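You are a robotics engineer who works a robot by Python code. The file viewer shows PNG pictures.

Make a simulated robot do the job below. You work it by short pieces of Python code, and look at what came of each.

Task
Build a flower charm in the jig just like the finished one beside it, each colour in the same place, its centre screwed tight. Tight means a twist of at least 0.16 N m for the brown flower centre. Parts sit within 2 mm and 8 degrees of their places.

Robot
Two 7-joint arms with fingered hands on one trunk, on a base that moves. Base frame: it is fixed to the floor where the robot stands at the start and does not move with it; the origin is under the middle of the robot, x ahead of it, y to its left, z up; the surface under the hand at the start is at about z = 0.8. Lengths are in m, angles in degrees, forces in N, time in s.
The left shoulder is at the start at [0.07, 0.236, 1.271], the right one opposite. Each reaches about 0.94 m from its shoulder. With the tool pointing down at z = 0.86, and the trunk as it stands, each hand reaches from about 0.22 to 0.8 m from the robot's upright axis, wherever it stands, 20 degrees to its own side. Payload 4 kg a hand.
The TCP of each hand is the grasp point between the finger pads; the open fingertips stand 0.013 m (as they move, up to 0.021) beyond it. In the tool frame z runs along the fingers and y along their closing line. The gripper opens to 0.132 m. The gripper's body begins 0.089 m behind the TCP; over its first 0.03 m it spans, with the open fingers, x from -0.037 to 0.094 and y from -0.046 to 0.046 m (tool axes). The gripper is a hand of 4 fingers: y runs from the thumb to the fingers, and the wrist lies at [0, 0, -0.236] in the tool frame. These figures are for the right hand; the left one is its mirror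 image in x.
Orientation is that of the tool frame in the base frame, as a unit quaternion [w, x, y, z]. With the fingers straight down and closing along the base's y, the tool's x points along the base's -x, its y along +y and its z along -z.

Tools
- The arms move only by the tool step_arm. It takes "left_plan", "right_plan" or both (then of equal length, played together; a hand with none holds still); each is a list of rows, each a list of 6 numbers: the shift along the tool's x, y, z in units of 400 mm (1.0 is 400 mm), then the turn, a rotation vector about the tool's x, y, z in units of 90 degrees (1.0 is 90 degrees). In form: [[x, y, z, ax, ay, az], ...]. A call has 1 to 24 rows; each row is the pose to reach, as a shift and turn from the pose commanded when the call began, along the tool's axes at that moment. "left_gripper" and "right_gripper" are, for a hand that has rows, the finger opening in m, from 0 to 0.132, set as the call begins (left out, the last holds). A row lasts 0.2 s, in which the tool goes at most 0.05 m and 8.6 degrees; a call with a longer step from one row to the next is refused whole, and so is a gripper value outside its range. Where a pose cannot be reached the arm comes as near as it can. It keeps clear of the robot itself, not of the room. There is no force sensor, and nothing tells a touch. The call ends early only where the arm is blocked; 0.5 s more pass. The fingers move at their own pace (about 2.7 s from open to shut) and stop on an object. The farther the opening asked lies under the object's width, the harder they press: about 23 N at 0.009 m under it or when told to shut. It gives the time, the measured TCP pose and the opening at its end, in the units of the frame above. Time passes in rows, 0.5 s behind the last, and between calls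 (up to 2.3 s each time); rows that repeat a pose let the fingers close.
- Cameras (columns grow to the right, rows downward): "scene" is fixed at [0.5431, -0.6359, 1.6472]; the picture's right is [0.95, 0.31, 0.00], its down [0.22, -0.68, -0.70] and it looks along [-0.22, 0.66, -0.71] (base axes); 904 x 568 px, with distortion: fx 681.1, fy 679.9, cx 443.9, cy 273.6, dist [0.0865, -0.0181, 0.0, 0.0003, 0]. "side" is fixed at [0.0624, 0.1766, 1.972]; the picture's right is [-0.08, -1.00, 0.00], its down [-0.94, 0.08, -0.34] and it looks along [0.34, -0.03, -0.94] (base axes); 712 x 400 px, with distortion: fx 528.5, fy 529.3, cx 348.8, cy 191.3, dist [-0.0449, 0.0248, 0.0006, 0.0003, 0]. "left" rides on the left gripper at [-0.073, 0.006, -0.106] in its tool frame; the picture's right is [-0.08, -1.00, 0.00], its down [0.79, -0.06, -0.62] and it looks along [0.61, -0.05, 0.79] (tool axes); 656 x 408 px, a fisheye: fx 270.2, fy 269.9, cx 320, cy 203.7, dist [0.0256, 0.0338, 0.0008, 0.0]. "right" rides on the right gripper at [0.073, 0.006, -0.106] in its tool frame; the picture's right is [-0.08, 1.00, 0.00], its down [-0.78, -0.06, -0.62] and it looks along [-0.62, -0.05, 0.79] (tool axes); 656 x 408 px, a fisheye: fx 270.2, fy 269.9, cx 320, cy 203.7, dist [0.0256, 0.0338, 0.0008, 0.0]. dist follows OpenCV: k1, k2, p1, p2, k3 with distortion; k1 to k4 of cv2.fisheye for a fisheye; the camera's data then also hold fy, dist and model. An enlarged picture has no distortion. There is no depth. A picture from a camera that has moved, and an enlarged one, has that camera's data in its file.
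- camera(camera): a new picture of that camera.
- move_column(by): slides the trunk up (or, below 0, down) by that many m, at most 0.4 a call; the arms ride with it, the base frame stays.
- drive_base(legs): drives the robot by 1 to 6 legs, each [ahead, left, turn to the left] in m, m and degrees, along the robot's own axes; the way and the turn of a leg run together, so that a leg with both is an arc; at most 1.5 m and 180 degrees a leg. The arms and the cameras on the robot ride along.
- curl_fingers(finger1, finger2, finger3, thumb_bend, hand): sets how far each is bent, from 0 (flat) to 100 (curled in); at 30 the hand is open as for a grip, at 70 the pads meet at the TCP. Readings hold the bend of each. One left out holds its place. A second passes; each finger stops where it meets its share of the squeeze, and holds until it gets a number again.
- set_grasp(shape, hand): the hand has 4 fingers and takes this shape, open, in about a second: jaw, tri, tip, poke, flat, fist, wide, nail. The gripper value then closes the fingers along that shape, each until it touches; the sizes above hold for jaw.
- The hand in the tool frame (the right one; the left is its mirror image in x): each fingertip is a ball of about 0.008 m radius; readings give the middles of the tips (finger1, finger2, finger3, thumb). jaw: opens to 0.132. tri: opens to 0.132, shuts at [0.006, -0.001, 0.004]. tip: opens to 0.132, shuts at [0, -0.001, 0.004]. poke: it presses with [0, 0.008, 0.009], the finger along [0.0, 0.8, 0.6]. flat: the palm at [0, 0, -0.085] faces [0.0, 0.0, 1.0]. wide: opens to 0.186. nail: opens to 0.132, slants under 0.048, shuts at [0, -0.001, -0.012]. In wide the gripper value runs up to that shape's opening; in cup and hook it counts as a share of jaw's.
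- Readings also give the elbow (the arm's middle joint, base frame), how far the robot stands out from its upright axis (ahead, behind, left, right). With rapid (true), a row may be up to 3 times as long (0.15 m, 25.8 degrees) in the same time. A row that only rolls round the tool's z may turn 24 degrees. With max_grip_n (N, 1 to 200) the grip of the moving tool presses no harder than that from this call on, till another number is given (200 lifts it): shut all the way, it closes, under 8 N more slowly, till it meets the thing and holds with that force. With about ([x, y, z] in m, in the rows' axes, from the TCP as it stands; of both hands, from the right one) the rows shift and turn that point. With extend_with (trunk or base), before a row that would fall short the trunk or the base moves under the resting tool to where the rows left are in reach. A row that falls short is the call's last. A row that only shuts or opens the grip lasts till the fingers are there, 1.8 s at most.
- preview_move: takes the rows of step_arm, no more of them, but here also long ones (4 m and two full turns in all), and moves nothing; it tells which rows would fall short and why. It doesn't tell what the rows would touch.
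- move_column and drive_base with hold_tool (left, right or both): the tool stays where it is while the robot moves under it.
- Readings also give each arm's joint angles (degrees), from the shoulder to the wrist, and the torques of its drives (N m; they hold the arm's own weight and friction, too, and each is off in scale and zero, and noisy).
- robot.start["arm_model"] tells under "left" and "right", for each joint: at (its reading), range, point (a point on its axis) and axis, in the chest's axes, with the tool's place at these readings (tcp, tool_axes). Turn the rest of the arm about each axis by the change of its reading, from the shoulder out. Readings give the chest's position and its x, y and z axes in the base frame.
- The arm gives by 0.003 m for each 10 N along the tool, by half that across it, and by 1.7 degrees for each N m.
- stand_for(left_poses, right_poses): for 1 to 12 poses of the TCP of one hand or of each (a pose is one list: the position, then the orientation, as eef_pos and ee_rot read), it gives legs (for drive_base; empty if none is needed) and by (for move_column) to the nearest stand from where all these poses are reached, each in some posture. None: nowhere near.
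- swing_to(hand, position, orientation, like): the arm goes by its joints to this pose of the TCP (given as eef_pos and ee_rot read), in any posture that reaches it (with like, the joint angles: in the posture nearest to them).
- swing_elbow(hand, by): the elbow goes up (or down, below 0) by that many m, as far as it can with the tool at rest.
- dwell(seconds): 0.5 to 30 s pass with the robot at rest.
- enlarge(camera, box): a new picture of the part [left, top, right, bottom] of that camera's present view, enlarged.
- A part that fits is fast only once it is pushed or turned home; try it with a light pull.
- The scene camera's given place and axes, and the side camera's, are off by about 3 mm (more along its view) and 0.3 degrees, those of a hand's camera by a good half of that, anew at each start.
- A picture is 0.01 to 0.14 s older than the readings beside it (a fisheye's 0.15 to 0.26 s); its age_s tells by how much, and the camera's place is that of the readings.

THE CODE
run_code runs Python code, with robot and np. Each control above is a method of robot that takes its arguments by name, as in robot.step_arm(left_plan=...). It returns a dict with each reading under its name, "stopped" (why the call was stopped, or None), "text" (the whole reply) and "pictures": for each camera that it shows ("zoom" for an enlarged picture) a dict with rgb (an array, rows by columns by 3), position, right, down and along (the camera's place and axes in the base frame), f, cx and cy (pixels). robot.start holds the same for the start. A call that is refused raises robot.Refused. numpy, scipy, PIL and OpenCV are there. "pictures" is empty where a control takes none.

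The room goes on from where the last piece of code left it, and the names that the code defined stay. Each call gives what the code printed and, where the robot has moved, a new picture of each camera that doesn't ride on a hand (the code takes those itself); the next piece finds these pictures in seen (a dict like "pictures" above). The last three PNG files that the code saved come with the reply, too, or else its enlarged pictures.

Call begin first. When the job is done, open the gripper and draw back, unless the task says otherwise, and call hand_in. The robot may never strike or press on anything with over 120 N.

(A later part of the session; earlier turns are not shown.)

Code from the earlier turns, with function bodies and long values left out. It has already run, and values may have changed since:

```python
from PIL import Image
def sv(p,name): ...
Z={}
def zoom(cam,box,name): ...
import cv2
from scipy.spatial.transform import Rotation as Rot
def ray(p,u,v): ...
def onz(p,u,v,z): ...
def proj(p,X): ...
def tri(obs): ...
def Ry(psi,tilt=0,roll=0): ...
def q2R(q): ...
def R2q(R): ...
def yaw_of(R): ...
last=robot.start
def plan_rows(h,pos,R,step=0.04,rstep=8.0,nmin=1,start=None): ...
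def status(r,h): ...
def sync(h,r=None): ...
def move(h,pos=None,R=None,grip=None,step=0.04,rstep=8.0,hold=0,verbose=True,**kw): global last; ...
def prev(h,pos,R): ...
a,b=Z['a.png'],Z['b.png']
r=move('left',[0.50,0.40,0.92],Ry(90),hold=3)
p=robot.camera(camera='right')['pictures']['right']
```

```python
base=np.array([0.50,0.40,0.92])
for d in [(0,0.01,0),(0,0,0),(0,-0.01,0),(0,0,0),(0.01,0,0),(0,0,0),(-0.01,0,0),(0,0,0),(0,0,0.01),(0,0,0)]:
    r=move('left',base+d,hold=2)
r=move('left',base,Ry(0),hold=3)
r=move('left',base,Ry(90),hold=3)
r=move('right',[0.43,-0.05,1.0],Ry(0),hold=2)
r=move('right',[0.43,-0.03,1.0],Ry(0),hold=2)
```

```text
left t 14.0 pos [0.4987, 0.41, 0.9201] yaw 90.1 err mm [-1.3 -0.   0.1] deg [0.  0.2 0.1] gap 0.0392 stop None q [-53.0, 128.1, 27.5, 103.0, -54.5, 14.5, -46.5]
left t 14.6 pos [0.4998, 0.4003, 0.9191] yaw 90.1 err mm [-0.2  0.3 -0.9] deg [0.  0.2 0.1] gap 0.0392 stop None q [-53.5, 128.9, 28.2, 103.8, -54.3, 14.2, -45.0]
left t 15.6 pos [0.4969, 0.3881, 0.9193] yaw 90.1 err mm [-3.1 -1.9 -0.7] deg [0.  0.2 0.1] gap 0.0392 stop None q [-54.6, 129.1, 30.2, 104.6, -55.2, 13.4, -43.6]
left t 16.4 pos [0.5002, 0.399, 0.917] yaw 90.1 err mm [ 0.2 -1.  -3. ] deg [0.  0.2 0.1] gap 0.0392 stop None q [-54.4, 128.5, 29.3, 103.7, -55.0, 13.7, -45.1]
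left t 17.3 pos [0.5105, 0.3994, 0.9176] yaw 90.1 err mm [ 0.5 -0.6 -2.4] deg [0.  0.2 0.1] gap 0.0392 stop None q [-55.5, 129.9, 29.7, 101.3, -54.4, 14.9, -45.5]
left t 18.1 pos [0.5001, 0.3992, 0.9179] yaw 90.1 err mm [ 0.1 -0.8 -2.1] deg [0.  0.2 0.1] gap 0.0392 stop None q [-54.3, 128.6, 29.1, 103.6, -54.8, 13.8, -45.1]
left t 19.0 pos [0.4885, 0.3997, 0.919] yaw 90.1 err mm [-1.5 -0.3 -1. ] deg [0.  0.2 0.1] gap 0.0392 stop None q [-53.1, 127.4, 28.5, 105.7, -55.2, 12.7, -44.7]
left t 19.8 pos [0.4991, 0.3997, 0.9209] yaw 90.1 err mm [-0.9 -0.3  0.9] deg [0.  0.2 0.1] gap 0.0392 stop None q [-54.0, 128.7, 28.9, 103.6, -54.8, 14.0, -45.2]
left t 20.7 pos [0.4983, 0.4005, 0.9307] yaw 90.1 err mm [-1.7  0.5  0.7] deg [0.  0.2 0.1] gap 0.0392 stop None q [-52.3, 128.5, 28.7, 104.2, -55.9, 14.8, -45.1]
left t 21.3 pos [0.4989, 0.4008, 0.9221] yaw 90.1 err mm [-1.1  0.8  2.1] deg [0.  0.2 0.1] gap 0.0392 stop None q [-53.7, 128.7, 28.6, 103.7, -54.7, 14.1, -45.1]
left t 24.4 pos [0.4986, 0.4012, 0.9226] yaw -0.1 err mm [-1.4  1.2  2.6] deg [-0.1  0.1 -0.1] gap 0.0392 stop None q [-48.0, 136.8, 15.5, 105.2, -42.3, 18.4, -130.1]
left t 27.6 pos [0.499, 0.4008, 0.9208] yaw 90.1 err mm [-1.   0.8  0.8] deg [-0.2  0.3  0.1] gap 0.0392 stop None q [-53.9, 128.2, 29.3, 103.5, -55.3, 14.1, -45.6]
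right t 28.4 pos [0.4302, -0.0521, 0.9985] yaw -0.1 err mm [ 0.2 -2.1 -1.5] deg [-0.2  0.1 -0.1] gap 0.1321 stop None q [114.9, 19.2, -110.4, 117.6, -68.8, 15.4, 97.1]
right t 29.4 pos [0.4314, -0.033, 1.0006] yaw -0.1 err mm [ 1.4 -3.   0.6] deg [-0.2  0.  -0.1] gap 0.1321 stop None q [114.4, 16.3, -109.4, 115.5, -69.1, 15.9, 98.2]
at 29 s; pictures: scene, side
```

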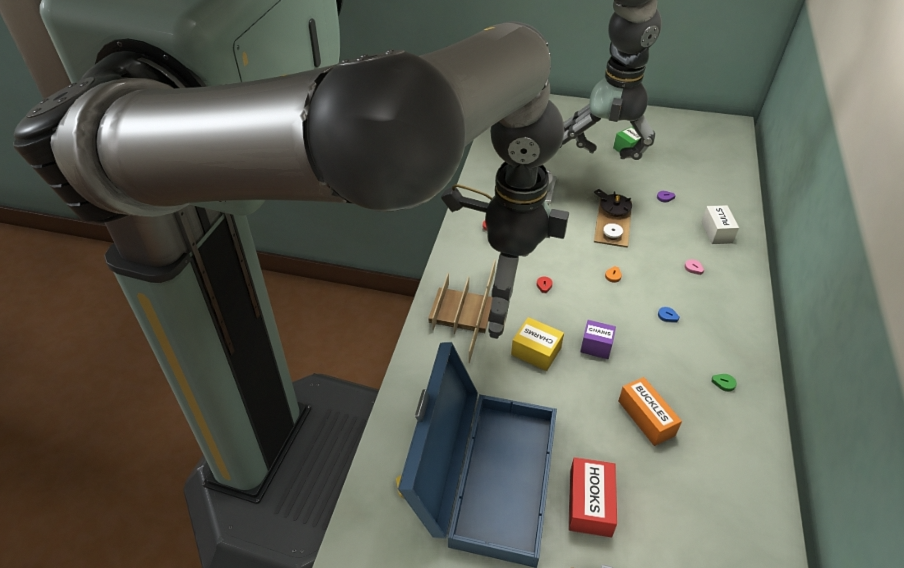

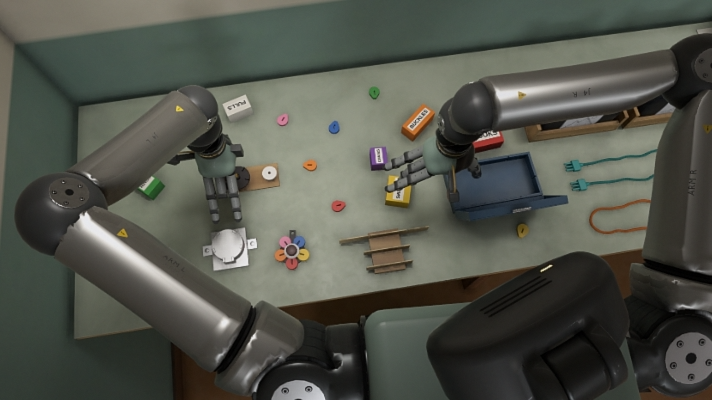

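```python
def snap(cam,box=None):
    if box is None: return robot.camera(camera=cam)['pictures'][cam]
    return robot.enlarge(camera=cam,box=[int(round(x)) for x in box])['pictures']['zoom']
def around(cam,X,half,p=None):
    p=p or snap(cam)
    u,v=proj(p,X)[0]; H,W=p['rgb'].shape[:2]
    hw,hh=(half,half) if np.isscalar(half) else half
    l=min(max(u-hw,0),W-2*hw); t=min(max(v-hh,0),H-2*hh)
    return snap(cam,[l,t,l+2*hw,t+2*hh])
def blob(p,fn,near=None):
    m=fn(p['rgb'].astype(float)).astype(np.uint8)
    n,lab,st,c=cv2.connectedComponentsWithStats(m)
    idx=[i for i in range(1,n) if st[i,4]>200]
    if near is None: i=max(idx,key=lambda i:st[i,4])
    else: i=min(idx,key=lambda i:np.linalg.norm(c[i]-near))
    mm=(lab==i).astype(np.uint8)
    cs,_=cv2.findContours(mm,cv2.RETR_EXTERNAL,cv2.CHAIN_APPROX_NONE)
    f=np.zeros_like(mm); cv2.drawContours(f,cs,-1,1,-1)
    ys,xs=np.nonzero(f); return xs.mean(),ys.mean(),len(xs)
white=lambda a:(a.min(2)>190)
p=around('left',[0.545,0.328,0.82],50); sv(p,'a.png'); sv(snap('left'),'b.png')
print({k:v for k,v in p.items() if k!='rgb'},p['rgb'].shape)
```

```text
{'position': array([0.4938, 0.4733, 1.028 ]), 'right': array([ 0.9971,  0.0761, -0.0006]), 'down': array([ 0.0602, -0.783 ,  0.6191]), 'along': array([ 0.0467, -0.6174, -0.7853]), 'f': 1685.8, 'cx': 50.3, 'cy': 412.6, 'age_s': 0.201} (656, 656, 3)
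at 29 s; pictures: a.png, b.png
```

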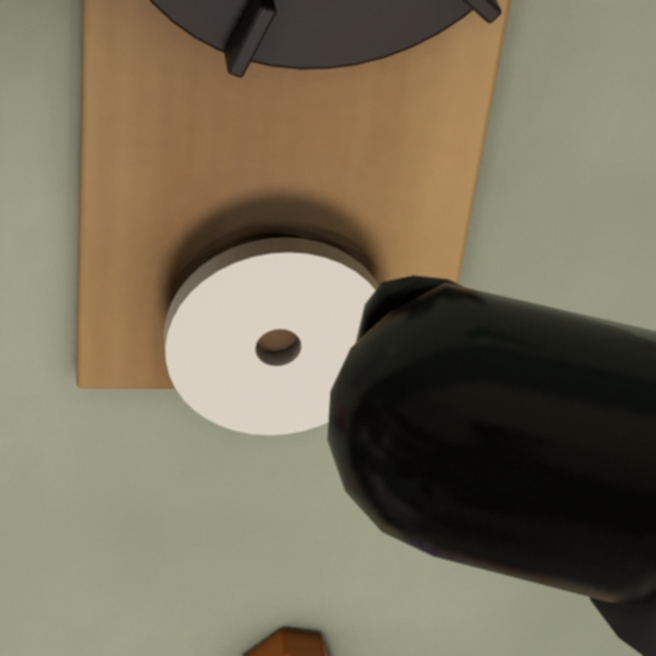

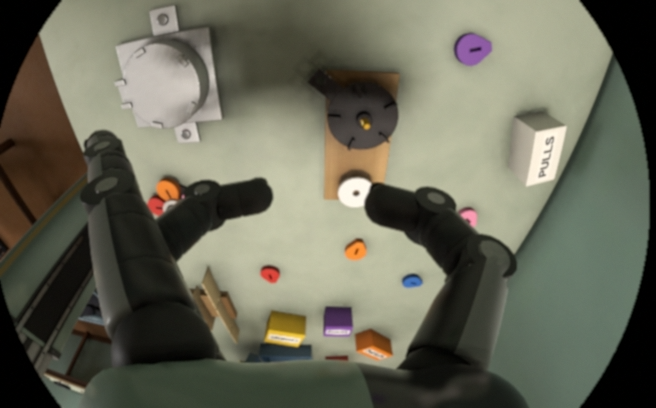

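```python
def gray(p): return cv2.cvtColor(p['rgb'],cv2.COLOR_RGB2GRAY).astype(np.float32)
box=[310,65,420,175]
p0=snap('left',box); g0=gray(p0); sv(p0,'a.png')
T=g0[250:430,240:420]
def match(g,T):
    m=cv2.matchTemplate(g,T,cv2.TM_CCOEFF_NORMED); _,mx,_,(x,y)=cv2.minMaxLoc(m)
    dx=0.5*(m[y,x-1]-m[y,x+1])/(m[y,x-1]-2*m[y,x]+m[y,x+1]); dy=0.5*(m[y-1,x]-m[y+1,x])/(m[y-1,x]-2*m[y,x]+m[y+1,x])
    return x+dx+T.shape[1]/2,y+dy+T.shape[0]/2,mx
for d in [(0,0.01,0),(0,-0.01,0),(0.01,0,0),(-0.01,0,0),(0,0,0.01),(0,0,-0.01),(0,0.002,0),(0,-0.002,0)]:
    move('left',base+d,verbose=False)
    r=move('left',base,hold=3,verbose=False)
    p=snap('left',box); u,v,mx=match(gray(p),T)
    print(d,'read',np.round((np.array(r['left_eef_pos'])-base)*1000,1),'cam',p['position'],'px %.1f %.1f'%(u,v),'world',onz(p,u,v,0.83)*1000,'fixedpose',onz(p0,u,v,0.83)*1000)
```

```text
(0, 0.01, 0) read [1.2 0.8 0.4] cam [0.494  0.474  1.0269] px 321.6 344.8 world [535.8382 405.9229 830.    ] fixedpose [536.071  404.9005 830.    ]
(0, -0.01, 0) read [-0.9  0.9  2.3] cam [0.4918 0.4735 1.0282] px 337.7 337.7 world [535.7484 406.4945 830.    ] fixedpose [538.1848 406.1082 830.    ]
(0.01, 0, 0) read [-0.3 -1.1 -0.8] cam [0.4938 0.4716 1.0259] px 336.9 336.0 world [537.2181 405.3766 830.    ] fixedpose [538.0366 406.3337 830.    ]
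(-0.01, 0, 0) read [-1.8 -1.   2.3] cam [0.4927 0.4723 1.0279] px 337.3 330.9 world [536.6461 405.916  830.    ] fixedpose [537.9356 407.0659 830.    ]
(0, 0, 0.01) read [-0.8 -0.2  1.3] cam [0.4929 0.4731 1.0295] px 332.3 332.1 world [536.013  405.6719 830.    ] fixedpose [537.2496 406.8426 830.    ]
(0, 0, -0.01) read [-0.8  0.9  0.3] cam [0.4938 0.4724 1.0267] px 331.5 339.1 world [536.7333 405.4943 830.    ] fixedpose [537.3378 405.8356 830.    ]
(0, 0.002, 0) read [ 0.3 -0.3  1. ] cam [0.4942 0.472  1.0271] px 326.7 333.7 world [536.3935 405.659  830.    ] fixedpose [536.4958 406.5582 830.    ]
(0, -0.002, 0) read [-1.2 -0.6  1.7] cam [0.4935 0.4735 1.0288] px 330.2 337.6 world [536.7597 406.1313 830.    ] fixedpose [537.1117 406.0328 830.    ]
at 41 s; pictures: scene, side, a.png
```

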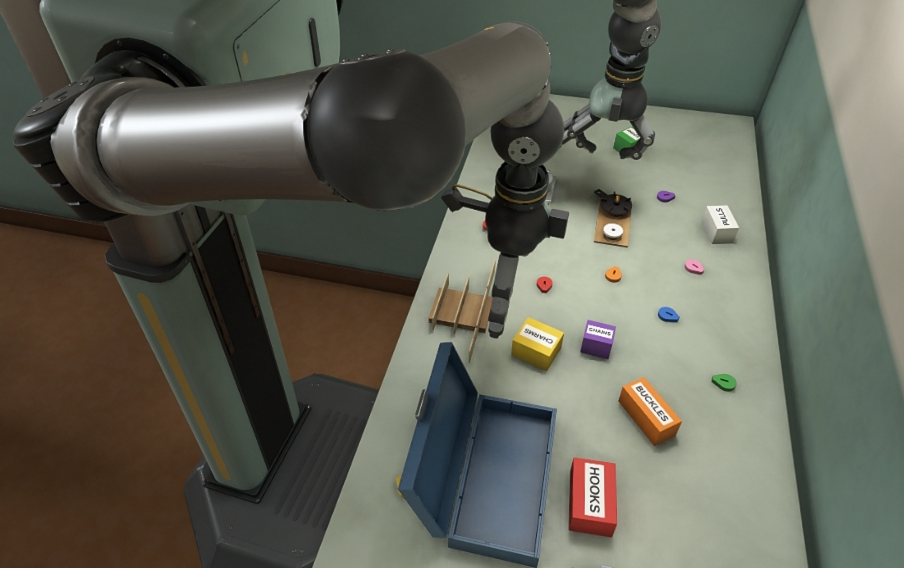

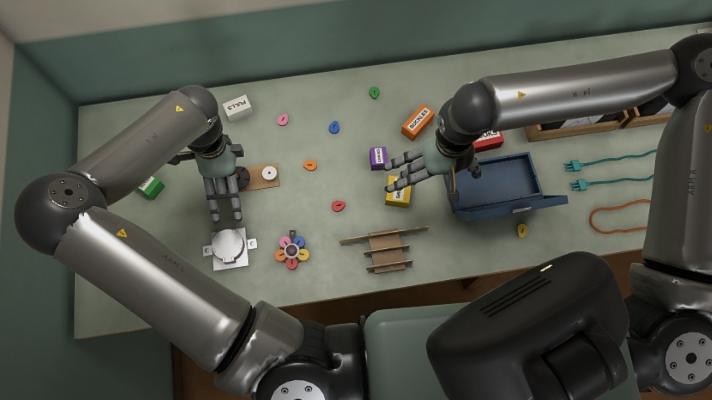

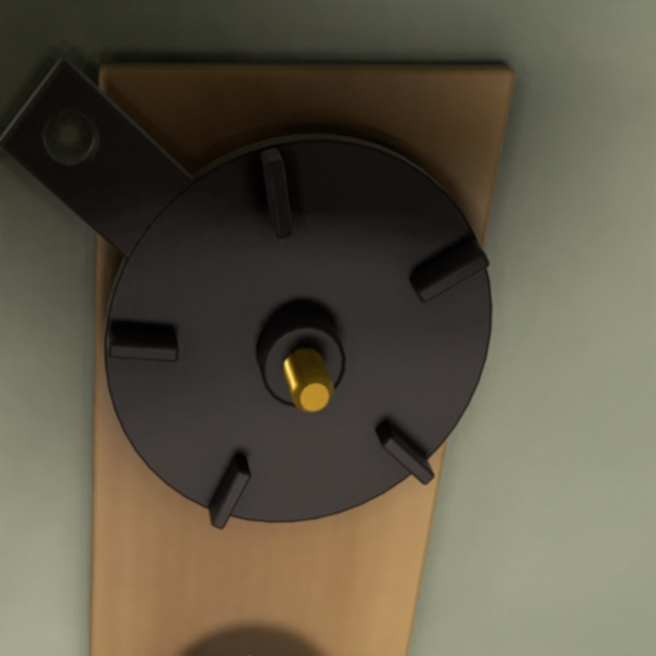

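```python
V={}
BP=np.array([0.534,0.404,0.825]); WS=np.array([0.543,0.329,0.825]); JG=np.array([0.372,0.422,0.835])
move('left',[0.534,0.404,0.90],Ry(90),grip=0.13,hold=4)
def mosaic(ps,name,cols=2,size=None):
    ims=[p['rgb'] if isinstance(p,dict) else p for p in ps]
    if size: ims=[cv2.resize(i,(size,int(i.shape[0]*size/i.shape[1])),interpolation=cv2.INTER_AREA) for i in ims]
    h=max(i.shape[0] for i in ims); w=max(i.shape[1] for i in ims); rows=(len(ims)+cols-1)//cols
    M=np.zeros((rows*h,cols*w,3),np.uint8)
    for k,i in enumerate(ims): M[(k//cols)*h:(k//cols)*h+i.shape[0],(k%cols)*w:(k%cols)*w+i.shape[1]]=i
    Image.fromarray(M).save(name)
for yw in [0,90,180,270]:
    if yw==0: move('left',[0.534,0.404,0.90],Ry(0),hold=3)
    else: move('left',[0.534,0.404,0.90],Ry(yw),hold=3)
    f=snap('left')
    V[yw]=dict(full=f,bp=around('left',BP,75,f),ws=around('left',WS,55,f),r=last)
mosaic([V[y]['bp'] for y in V],'a.png'); mosaic([V[y]['ws'] for y in V],'b.png'); mosaic([V[y]['full'] for y in V],'c.png')
```

```text
left t 42.9 pos [0.5334, 0.4029, 0.8991] yaw 90.1 err mm [-0.6 -1.1 -0.9] deg [-0.2  0.2  0.1] gap 0.1121 stop None q [-60.2, 133.0, 30.4, 95.0, -51.6, 16.8, -46.8]
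left t 46.1 pos [0.5341, 0.4048, 0.902] yaw 0.1 err mm [0.1 0.8 2. ] deg [-0.2  0.1  0.1] gap 0.1299 stop None q [-54.9, 139.9, 17.6, 96.7, -39.8, 21.0, -130.9]
left t 49.4 pos [0.5343, 0.4037, 0.9007] yaw 90.1 err mm [ 0.3 -0.3  0.7] deg [-0.2  0.   0.1] gap 0.1299 stop None q [-61.7, 131.6, 33.4, 94.6, -54.0, 15.7, -48.0]
left t 52.4 pos [0.5337, 0.404, 0.902] yaw -179.9 err mm [-0.3  0.   2. ] deg [-0.3  0.1  0.1] gap 0.1299 stop None q [-61.3, 131.4, 33.5, 94.8, -54.4, 15.8, 42.0]
left t 55.5 pos [0.5332, 0.4044, 0.9023] yaw -90.0 err mm [-0.8  0.4  2.3] deg [-0.2  0.3 -0. ] gap 0.1299 stop None q [-61.8, 131.1, 34.2, 94.7, -55.0, 15.5, 131.5]
at 56 s; pictures: scene, side, a.png, b.png, c.png
```

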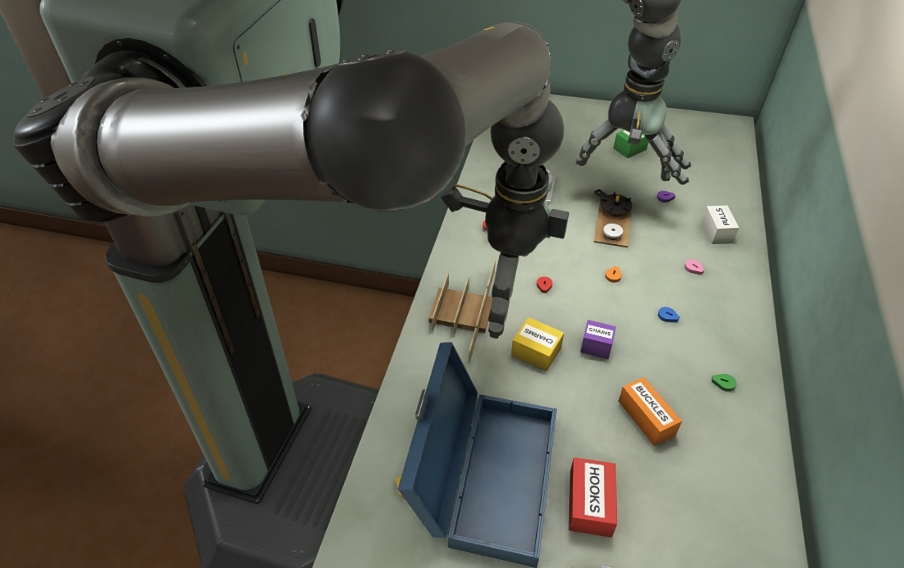

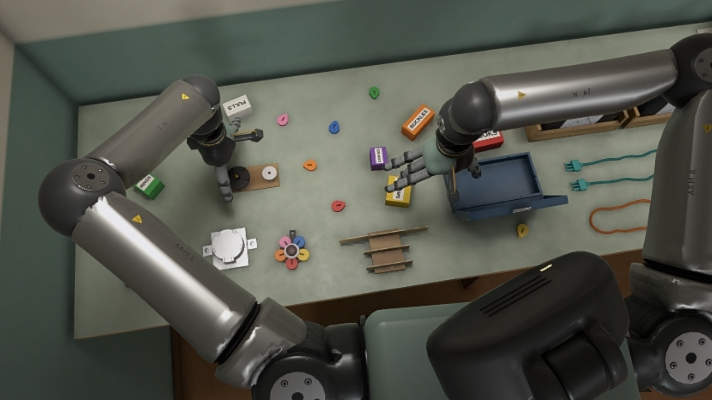

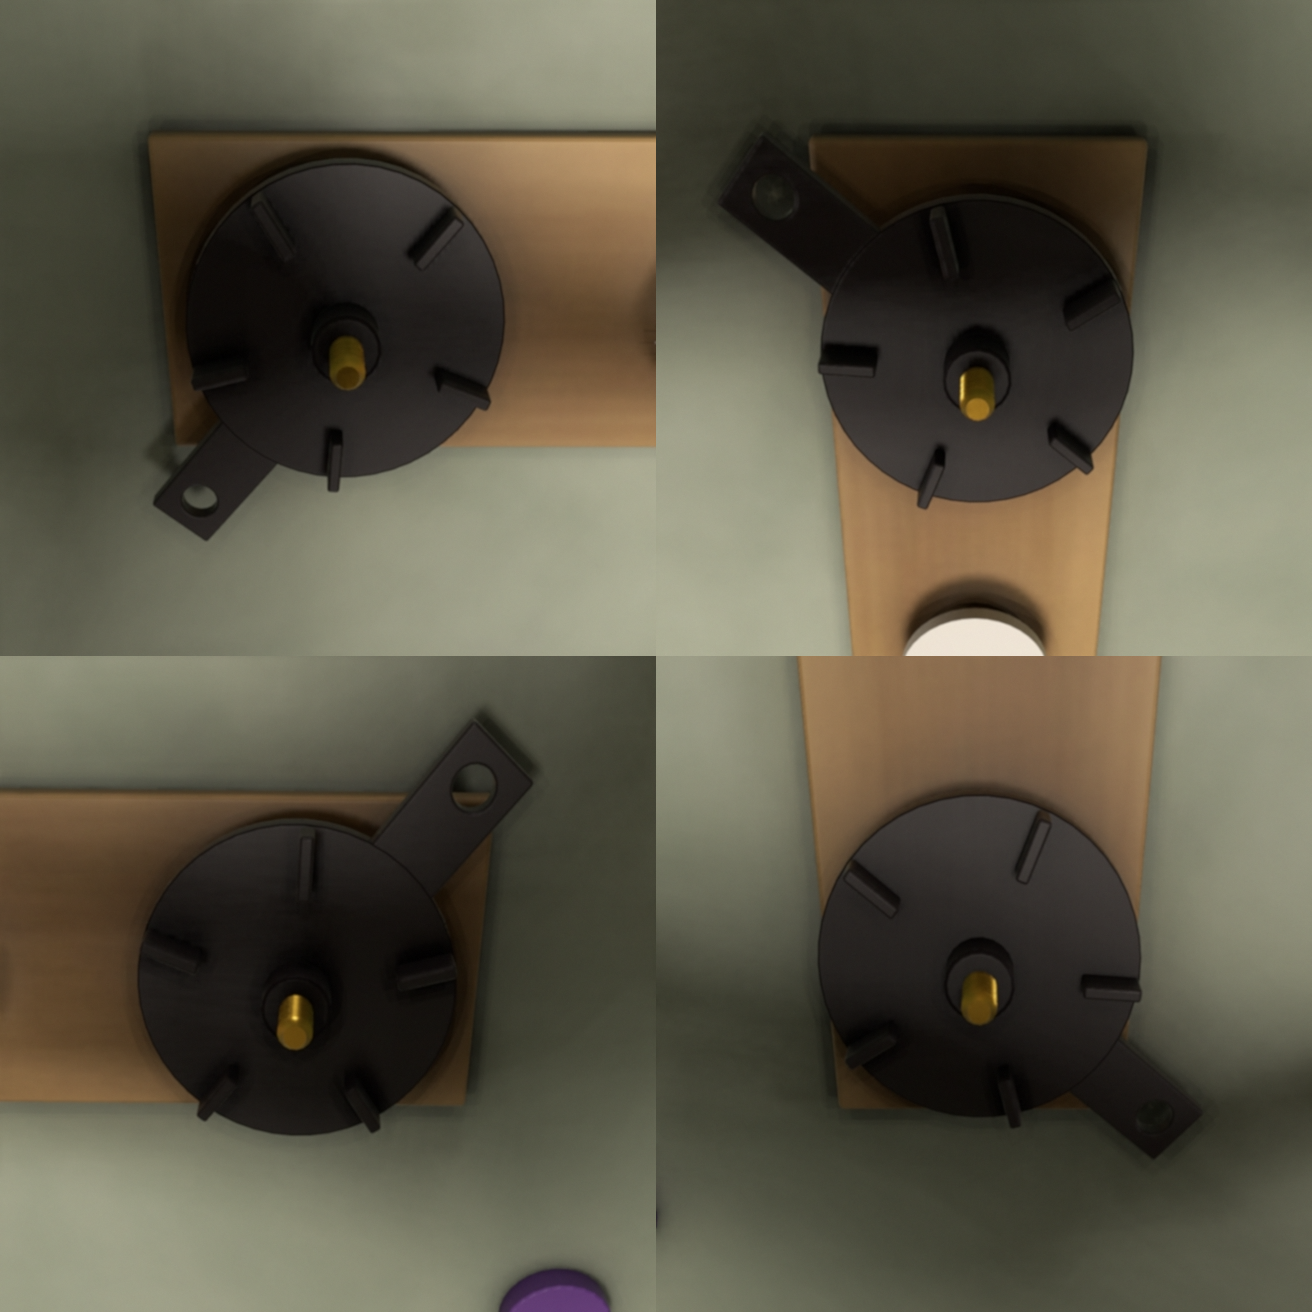

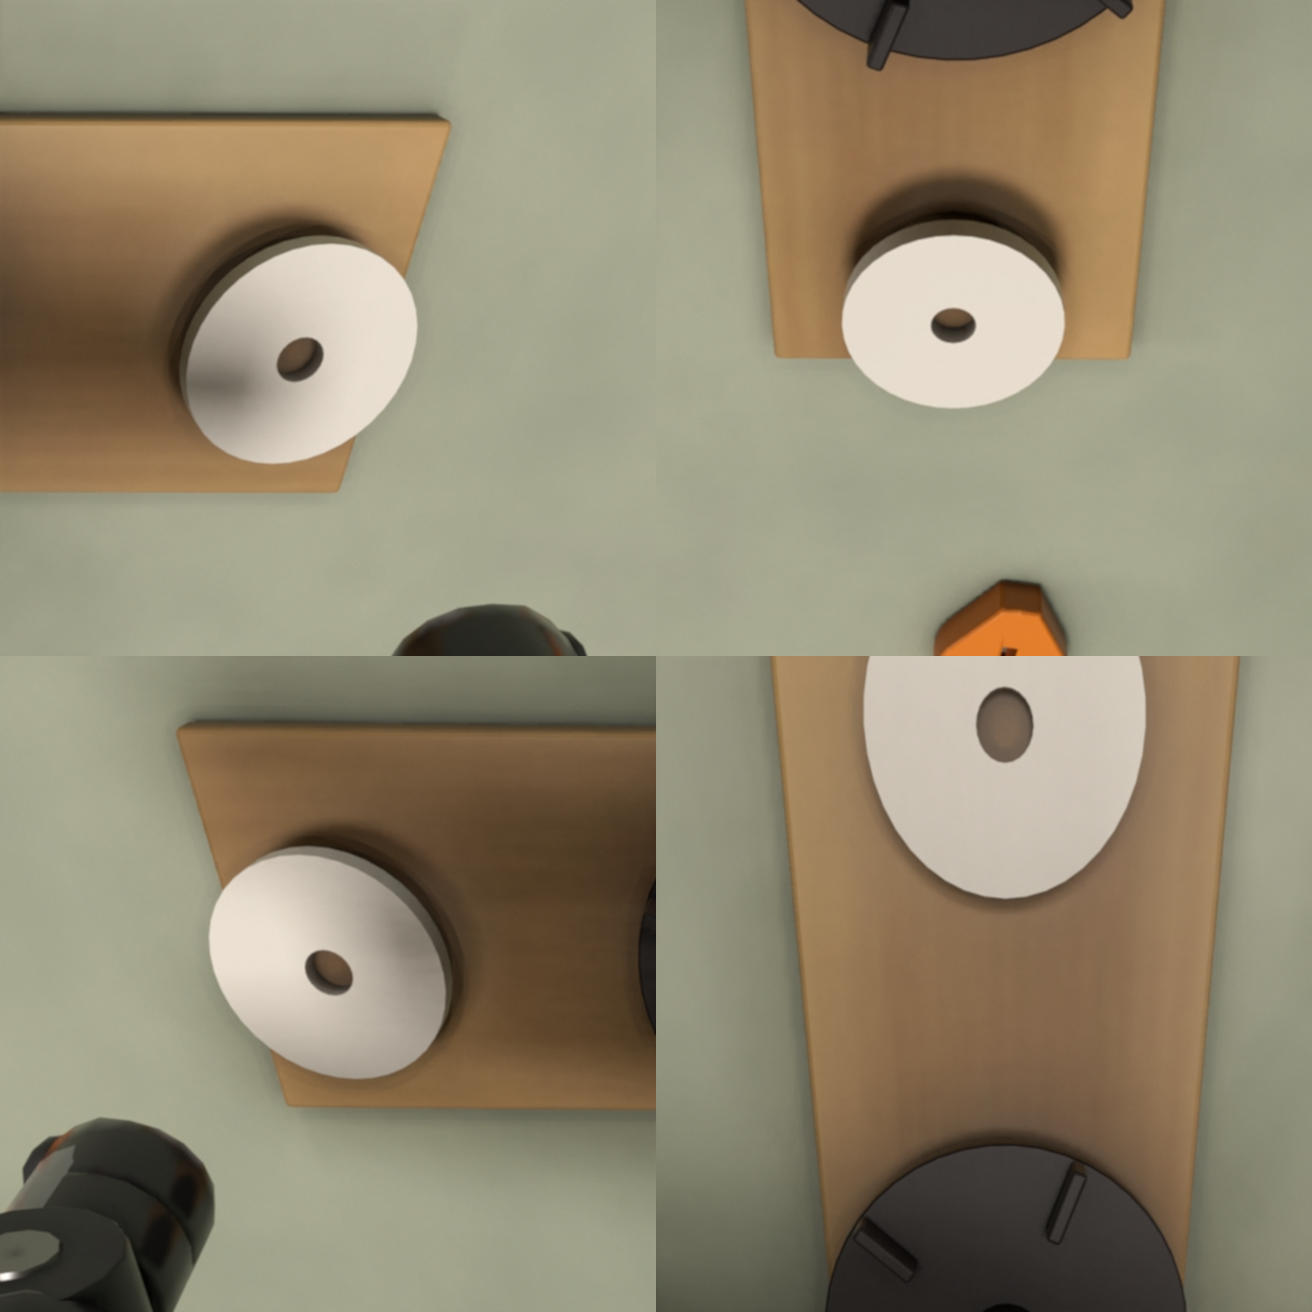

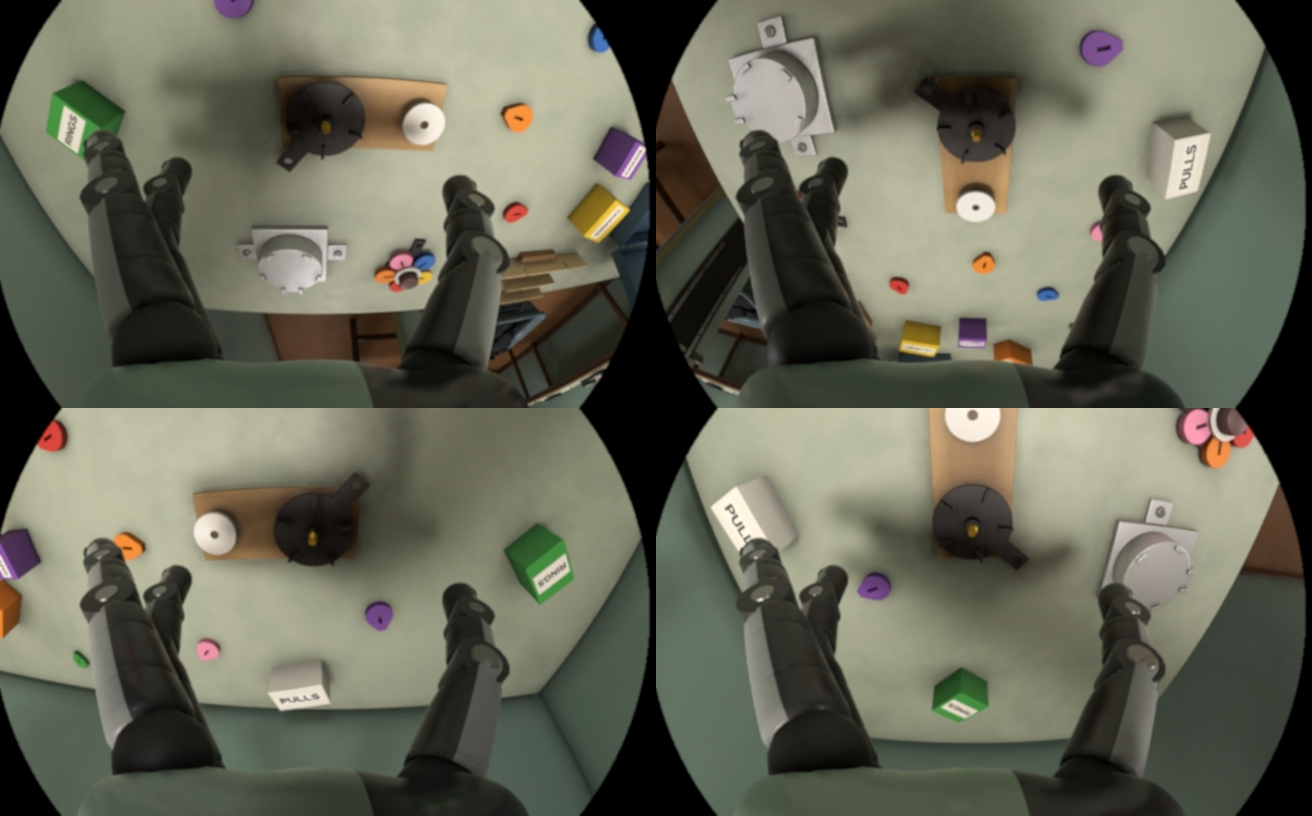

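```python
W={}
MD=np.array([0.358,0.277,0.81])
print(prev('left',[0.372,0.422,0.91],Ry(270)))
for yw in [270,180,90,0]:
    move('left',[0.372,0.422,0.91],Ry(yw),hold=3)
    f=snap('left')
    W[yw]=dict(full=f,jg=around('left',JG,85,f),md=around('left',MD,60,f),r=last)
mosaic([W[y]['jg'] for y in [0,90,180,270]],'a.png'); mosaic([W[y]['md'] for y in [0,90,180,270]],'b.png')
```

```text
every row is in reach
left fingertips at the last pose, as now bent (base frame): [[0.472, 0.399, 0.922], [0.444, 0.422, 0.906], [0.472, 0.445, 0.922], [0.296, 0.422, 0.908]]
left t 57.5 pos [0.3739, 0.4209, 0.9136] yaw -90.1 err mm [ 1.9 -1.1  3.6] deg [-0.2  0.2 -0.1] gap 0.1299 stop None q [-35.9, 106.7, 17.4, 124.0, -66.3, 0.6, 131.6]
left t 60.5 pos [0.3711, 0.4215, 0.9119] yaw -179.8 err mm [-0.9 -0.5  1.9] deg [-0.1  0.1  0.2] gap 0.1299 stop None q [-31.4, 110.6, 9.5, 124.9, -60.9, 1.6, 42.9]
left t 63.6 pos [0.3712, 0.4216, 0.9115] yaw 90.2 err mm [-0.8 -0.4  1.5] deg [-0.4  0.1  0.2] gap 0.1299 stop None q [-29.4, 117.1, 2.5, 125.3, -52.7, 3.5, -45.6]
left t 66.7 pos [0.3711, 0.4215, 0.9115] yaw -0.2 err mm [-0.9 -0.5  1.5] deg [-0.1  0.3 -0.2] gap 0.1299 stop None q [-29.6, 125.3, -3.4, 125.8, -43.0, 5.6, -133.4]
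at 67 s; pictures: scene, side, a.png, b.png
```

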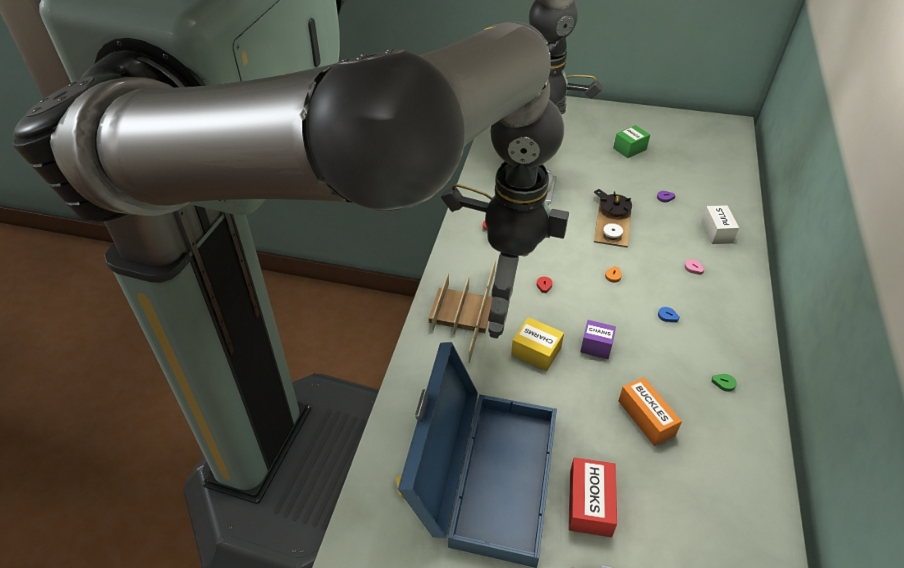

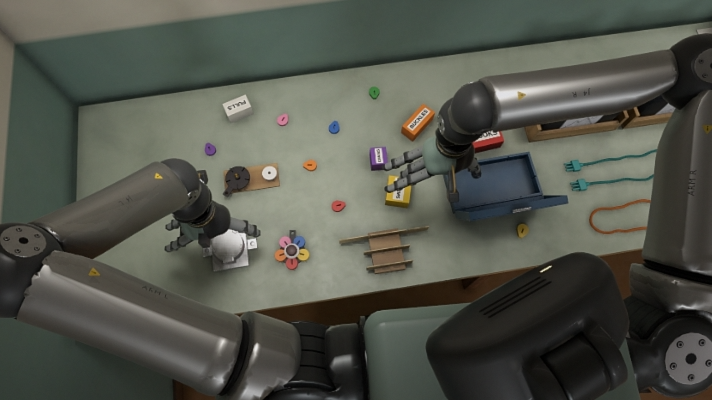

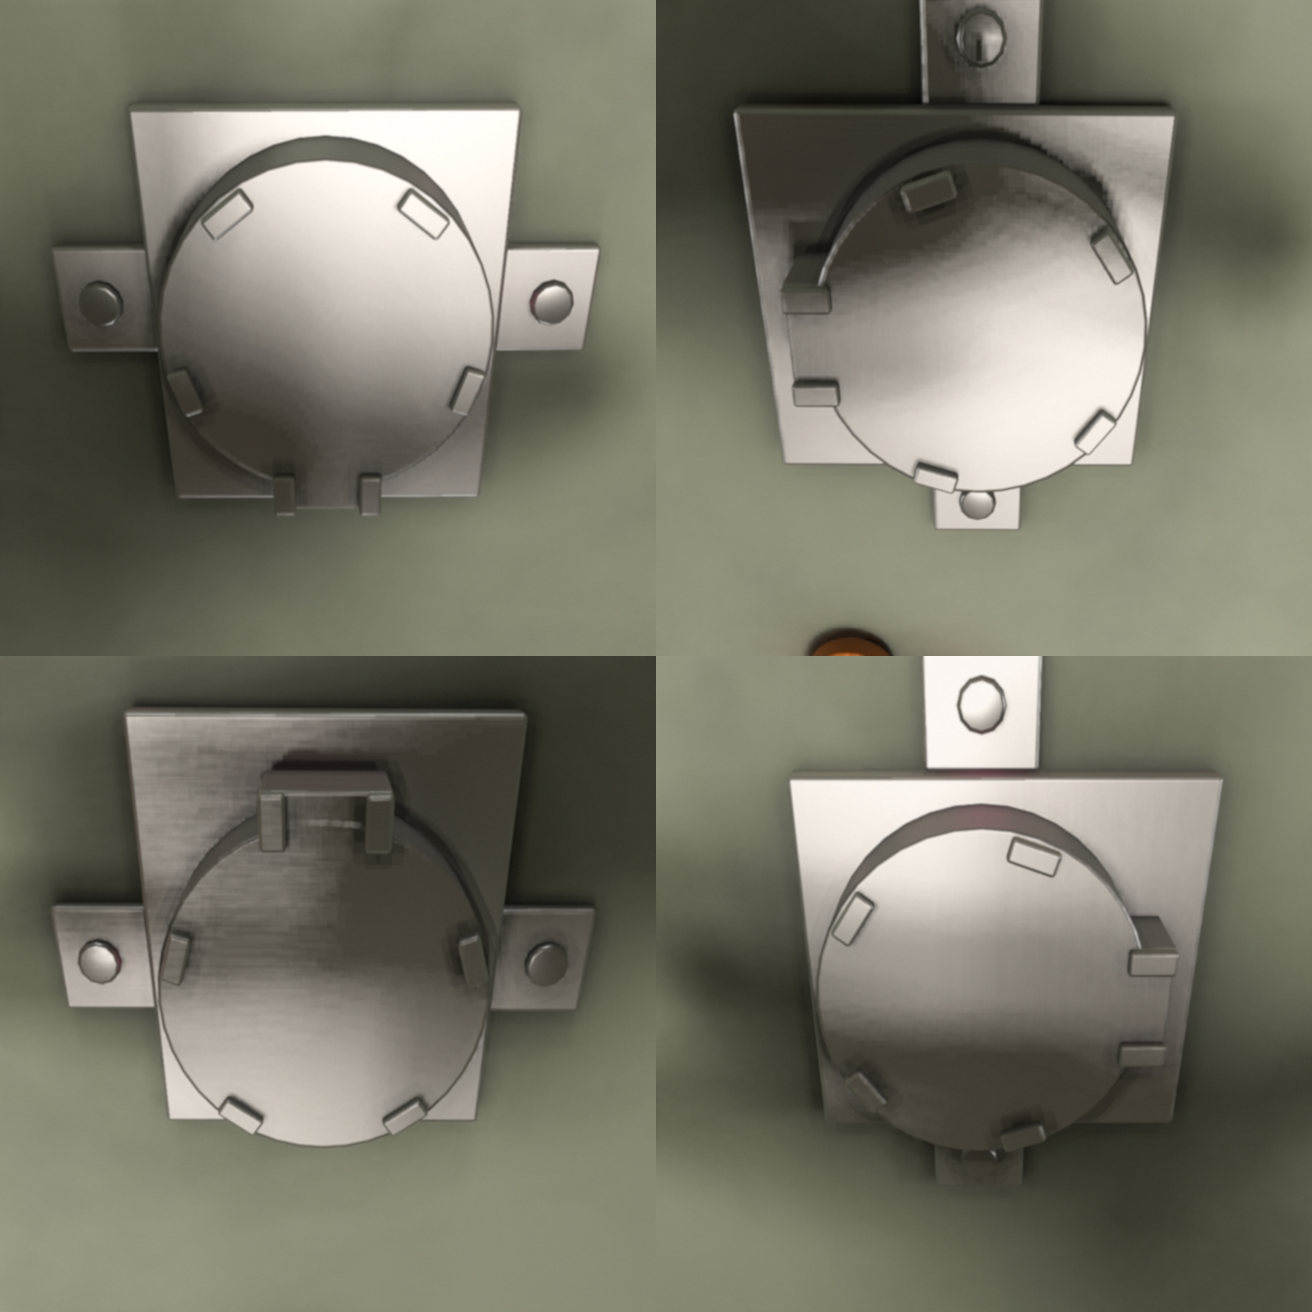

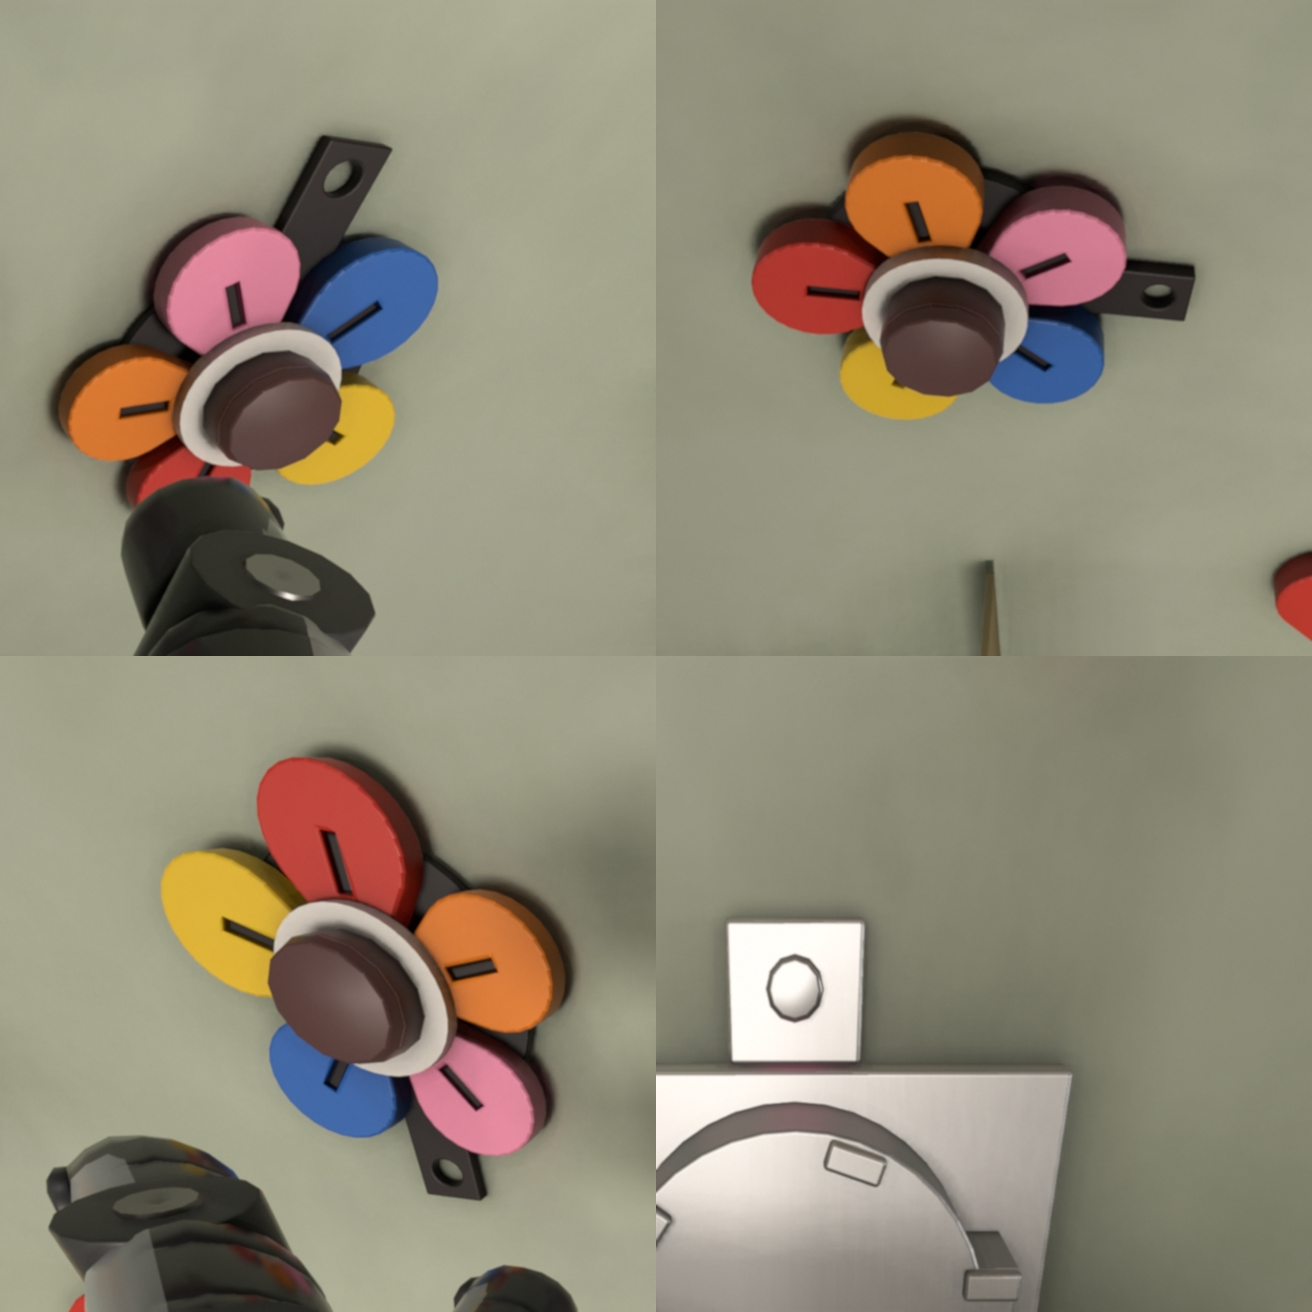

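```python
from scipy.optimize import least_squares
off={0:(0,0),90:(656,0),180:(0,656),270:(656,656)}
OB=[]
def add(name,grp,key,pts):
    for y,pt in zip([0,90,180,270],pts):
        if pt is not None: OB.append((name,(grp,y),(V if grp=='V' else W)[y][key],pt[0]-off[y][0],pt[1]-off[y][1]))
add('stud','V','bp',[(347,377),(978,408),(294,1036),(978,1012)])
add('tabA','V','bp',[(153,502),(763,137),(533,783),(1154,1159)])
add('tabB','V','bp',[(206,541),(720,203),(476,722),(1201,1112)])
add('b++','V','bp',[(150,136),(1147,141),(464,1106),(840,1108)])
add('b-+','V','bp',[(176,443),(812,141),None,None])
add('wash','V','ws',[(300,359),(953,325),(329,972),(1004,724)])
add('b+-','V','ws',[(451,123),(1130,358),(288,1105),None])
add('b--','V','ws',[(338,491),(776,357),(178,730),None])
add('ribo1','V','bp',[(334,491),(820,369),(307,837),(1140,995)])
add('ribi1','V','bp',[(336,446),(875,370),(306,895),(1087,994)])
add('j++','W','jg',[(131,110),(1175,116),(476,1118),None])
add('j+-','W','jg',[(519,109),(1131,463),(169,1118),(791,779)])
add('j-+','W','jg',[(178,497),(736,113),(526,714),(1172,1121)])
add('j--','W','jg',[(478,495),(785,463),(126,713),(1222,779)])
add('S1','W','jg',[(227,215),(1113,258),(406,1117),(865,1090)])
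add('S2','W','jg',[(424,215),(1096,433),(240,1117),(852,920)])
add('S3','W','jg',[(184,394),(928,192),(473,961),(1023,1138)])
add('S4','W','jg',[(468,393),(935,479),(175,960),(1034,858)])
add('K1','W','jg',[(284,496),(807,300),(379,824),(1143,1055)])
add('K2','W','jg',[(370,495),(816,394),(272,823),(1153,963)])
add('mtab1','W','md',[(325,139),(1194,267),(483,1199),None])
add('mtab2','W','md',[(391,149),(1185,320),(428,1193),None])
add('mslotO','W','md',[(120,413),(911,202),(495,965),None])
add('mslotP','W','md',[(233,285),(1068,256),(478,1106),None])
def camR(p): return np.stack([p['right'],p['down'],p['along']],1)
def adj(p,dt,dr,wt=np.zeros(3),wr=np.zeros(3)):
    q=dict(p); R=camR(p); u,s,vt=np.linalg.svd(R); R=u@vt
    R2=Rot.from_rotvec(wr).as_matrix()@R@Rot.from_rotvec(dr).as_matrix()
    q['position']=np.array(p['position'])+R@dt+wt; q['right'],q['down'],q['along']=R2.T; return q
names=sorted({o[0] for o in OB}); views=sorted({o[1] for o in OB})
X0=np.array([tri([(o[2],o[3],o[4]) for o in OB if o[0]==n])[0] for n in names])
def res(x):
    m=x[:6]; vw=x[6:6+6*len(views)].reshape(-1,6); X=x[6+6*len(views):].reshape(-1,3); out=[]
    for n,v,p,u,w in OB:
        k=views.index(v); q=adj(p,m[:3]*1e-3,np.radians(m[3:]),vw[k,:3]*1e-3,np.radians(vw[k,3:]))
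        out+=list((proj(q,X[names.index(n)]*1e-3)[0]-[u,w])/1.0)
    return np.r_[out,m[:3]/1.8,m[3:]/0.17,(vw[:,:3]/0.5).ravel(),(vw[:,3:]/0.08).ravel()]
s=least_squares(res,np.r_[np.zeros(6+6*len(views)),X0.ravel()*1000],loss='soft_l1')
print('mount',s.x[:6]); print(s.x[6:6+6*len(views)].reshape(-1,6)); PT=dict(zip(names,s.x[6+6*len(views):].reshape(-1,3)))
for n,x0 in zip(names,X0): print(n,np.round(PT[n],1),np.round(x0*1000,1))
print('rms',np.sqrt(np.mean(s.fun[:2*len(OB)]**2)))
MOUNT={'left':s.x[:6].copy(),'right':np.zeros(6)}; VW={v:s.x[6+6*k:12+6*k] for k,v in enumerate(views)}
```

```text
mount [ 0.463   0.2554  0.2077 -0.0535  0.0964  0.0617]
[[-0.2425 -0.1738  0.3819 -0.0149  0.0322 -0.0041]
 [ 0.2253  0.4787 -0.1015  0.0239 -0.0489 -0.0036]
 [ 0.325   0.0092 -0.4579  0.0009  0.0118  0.0162]
 [-0.3039 -0.2064  0.1387 -0.0033  0.0226  0.0129]
 [-0.5503  0.2854 -0.0479  0.007   0.067  -0.0564]
 [ 0.0083 -0.0427 -0.0536  0.0115  0.0012  0.0287]
 [-0.0727  0.0685 -0.0052  0.0081  0.0016  0.0023]
 [ 0.8718 -0.3263  0.1086 -0.0221 -0.0768 -0.0028]]
K1 [335.5 430.1 829.5] [335.  430.1 828. ]
K2 [337.  409.6 829.3] [336.6 409.4 827.8]
S1 [397.3 443.7 829.1] [397.4 443.8 827.5]
S2 [400.2 405.3 829.5] [400.3 405.1 827.9]
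S3 [359.7 452.9 829.8] [359.5 453.1 828.2]
S4 [364.5 390.7 829.9] [364.3 390.4 828.4]
b++ [562.6 437.3 799.9] [562.9 437.4 798.5]
b+- [572.3 303.8 799.6] [572.2 302.7 797.6]
b-+ [501.7 432.8 800. ] [500.9 433.3 798.2]
b-- [511.2 299.4 799.8] [510.5 298.3 797.9]
j++ [409.7 466.  803.1] [410.1 466.4 800.5]
j+- [415.9 385.2 803.2] [416.1 384.8 801.4]
j-+ [317.9 459.2 803.7] [317.4 459.5 801.9]
j-- [324.3 378.1 803.7] [323.8 377.7 801.9]
mslotO [341.2 305.3 808.4] [340.7 303.5 805.7]
mslotP [373.6 291.7 807.5] [373.5 289.7 804.8]
mtab1 [402.2 280.1 797.8] [402.7 278.  794.7]
mtab2 [401.6 266.1 799.4] [401.9 263.7 796.4]
ribi1 [514.8 399.5 822.4] [514.9 399.4 821. ]
ribo1 [505.2 399.  822.7] [505.1 398.9 821.4]
stud [534.6 399.3 835.4] [534.7 399.2 834.3]
tabA [495.4 436.1 815.5] [495.2 436.3 813.9]
tabB [487.3 425.  815.6] [487.1 425.1 814.1]
wash [540.1 321.8 815.7] [540.2 321.2 814.3]
rms 0.6831159072032992
at 67 s; pictures: none, as the robot has not moved
```

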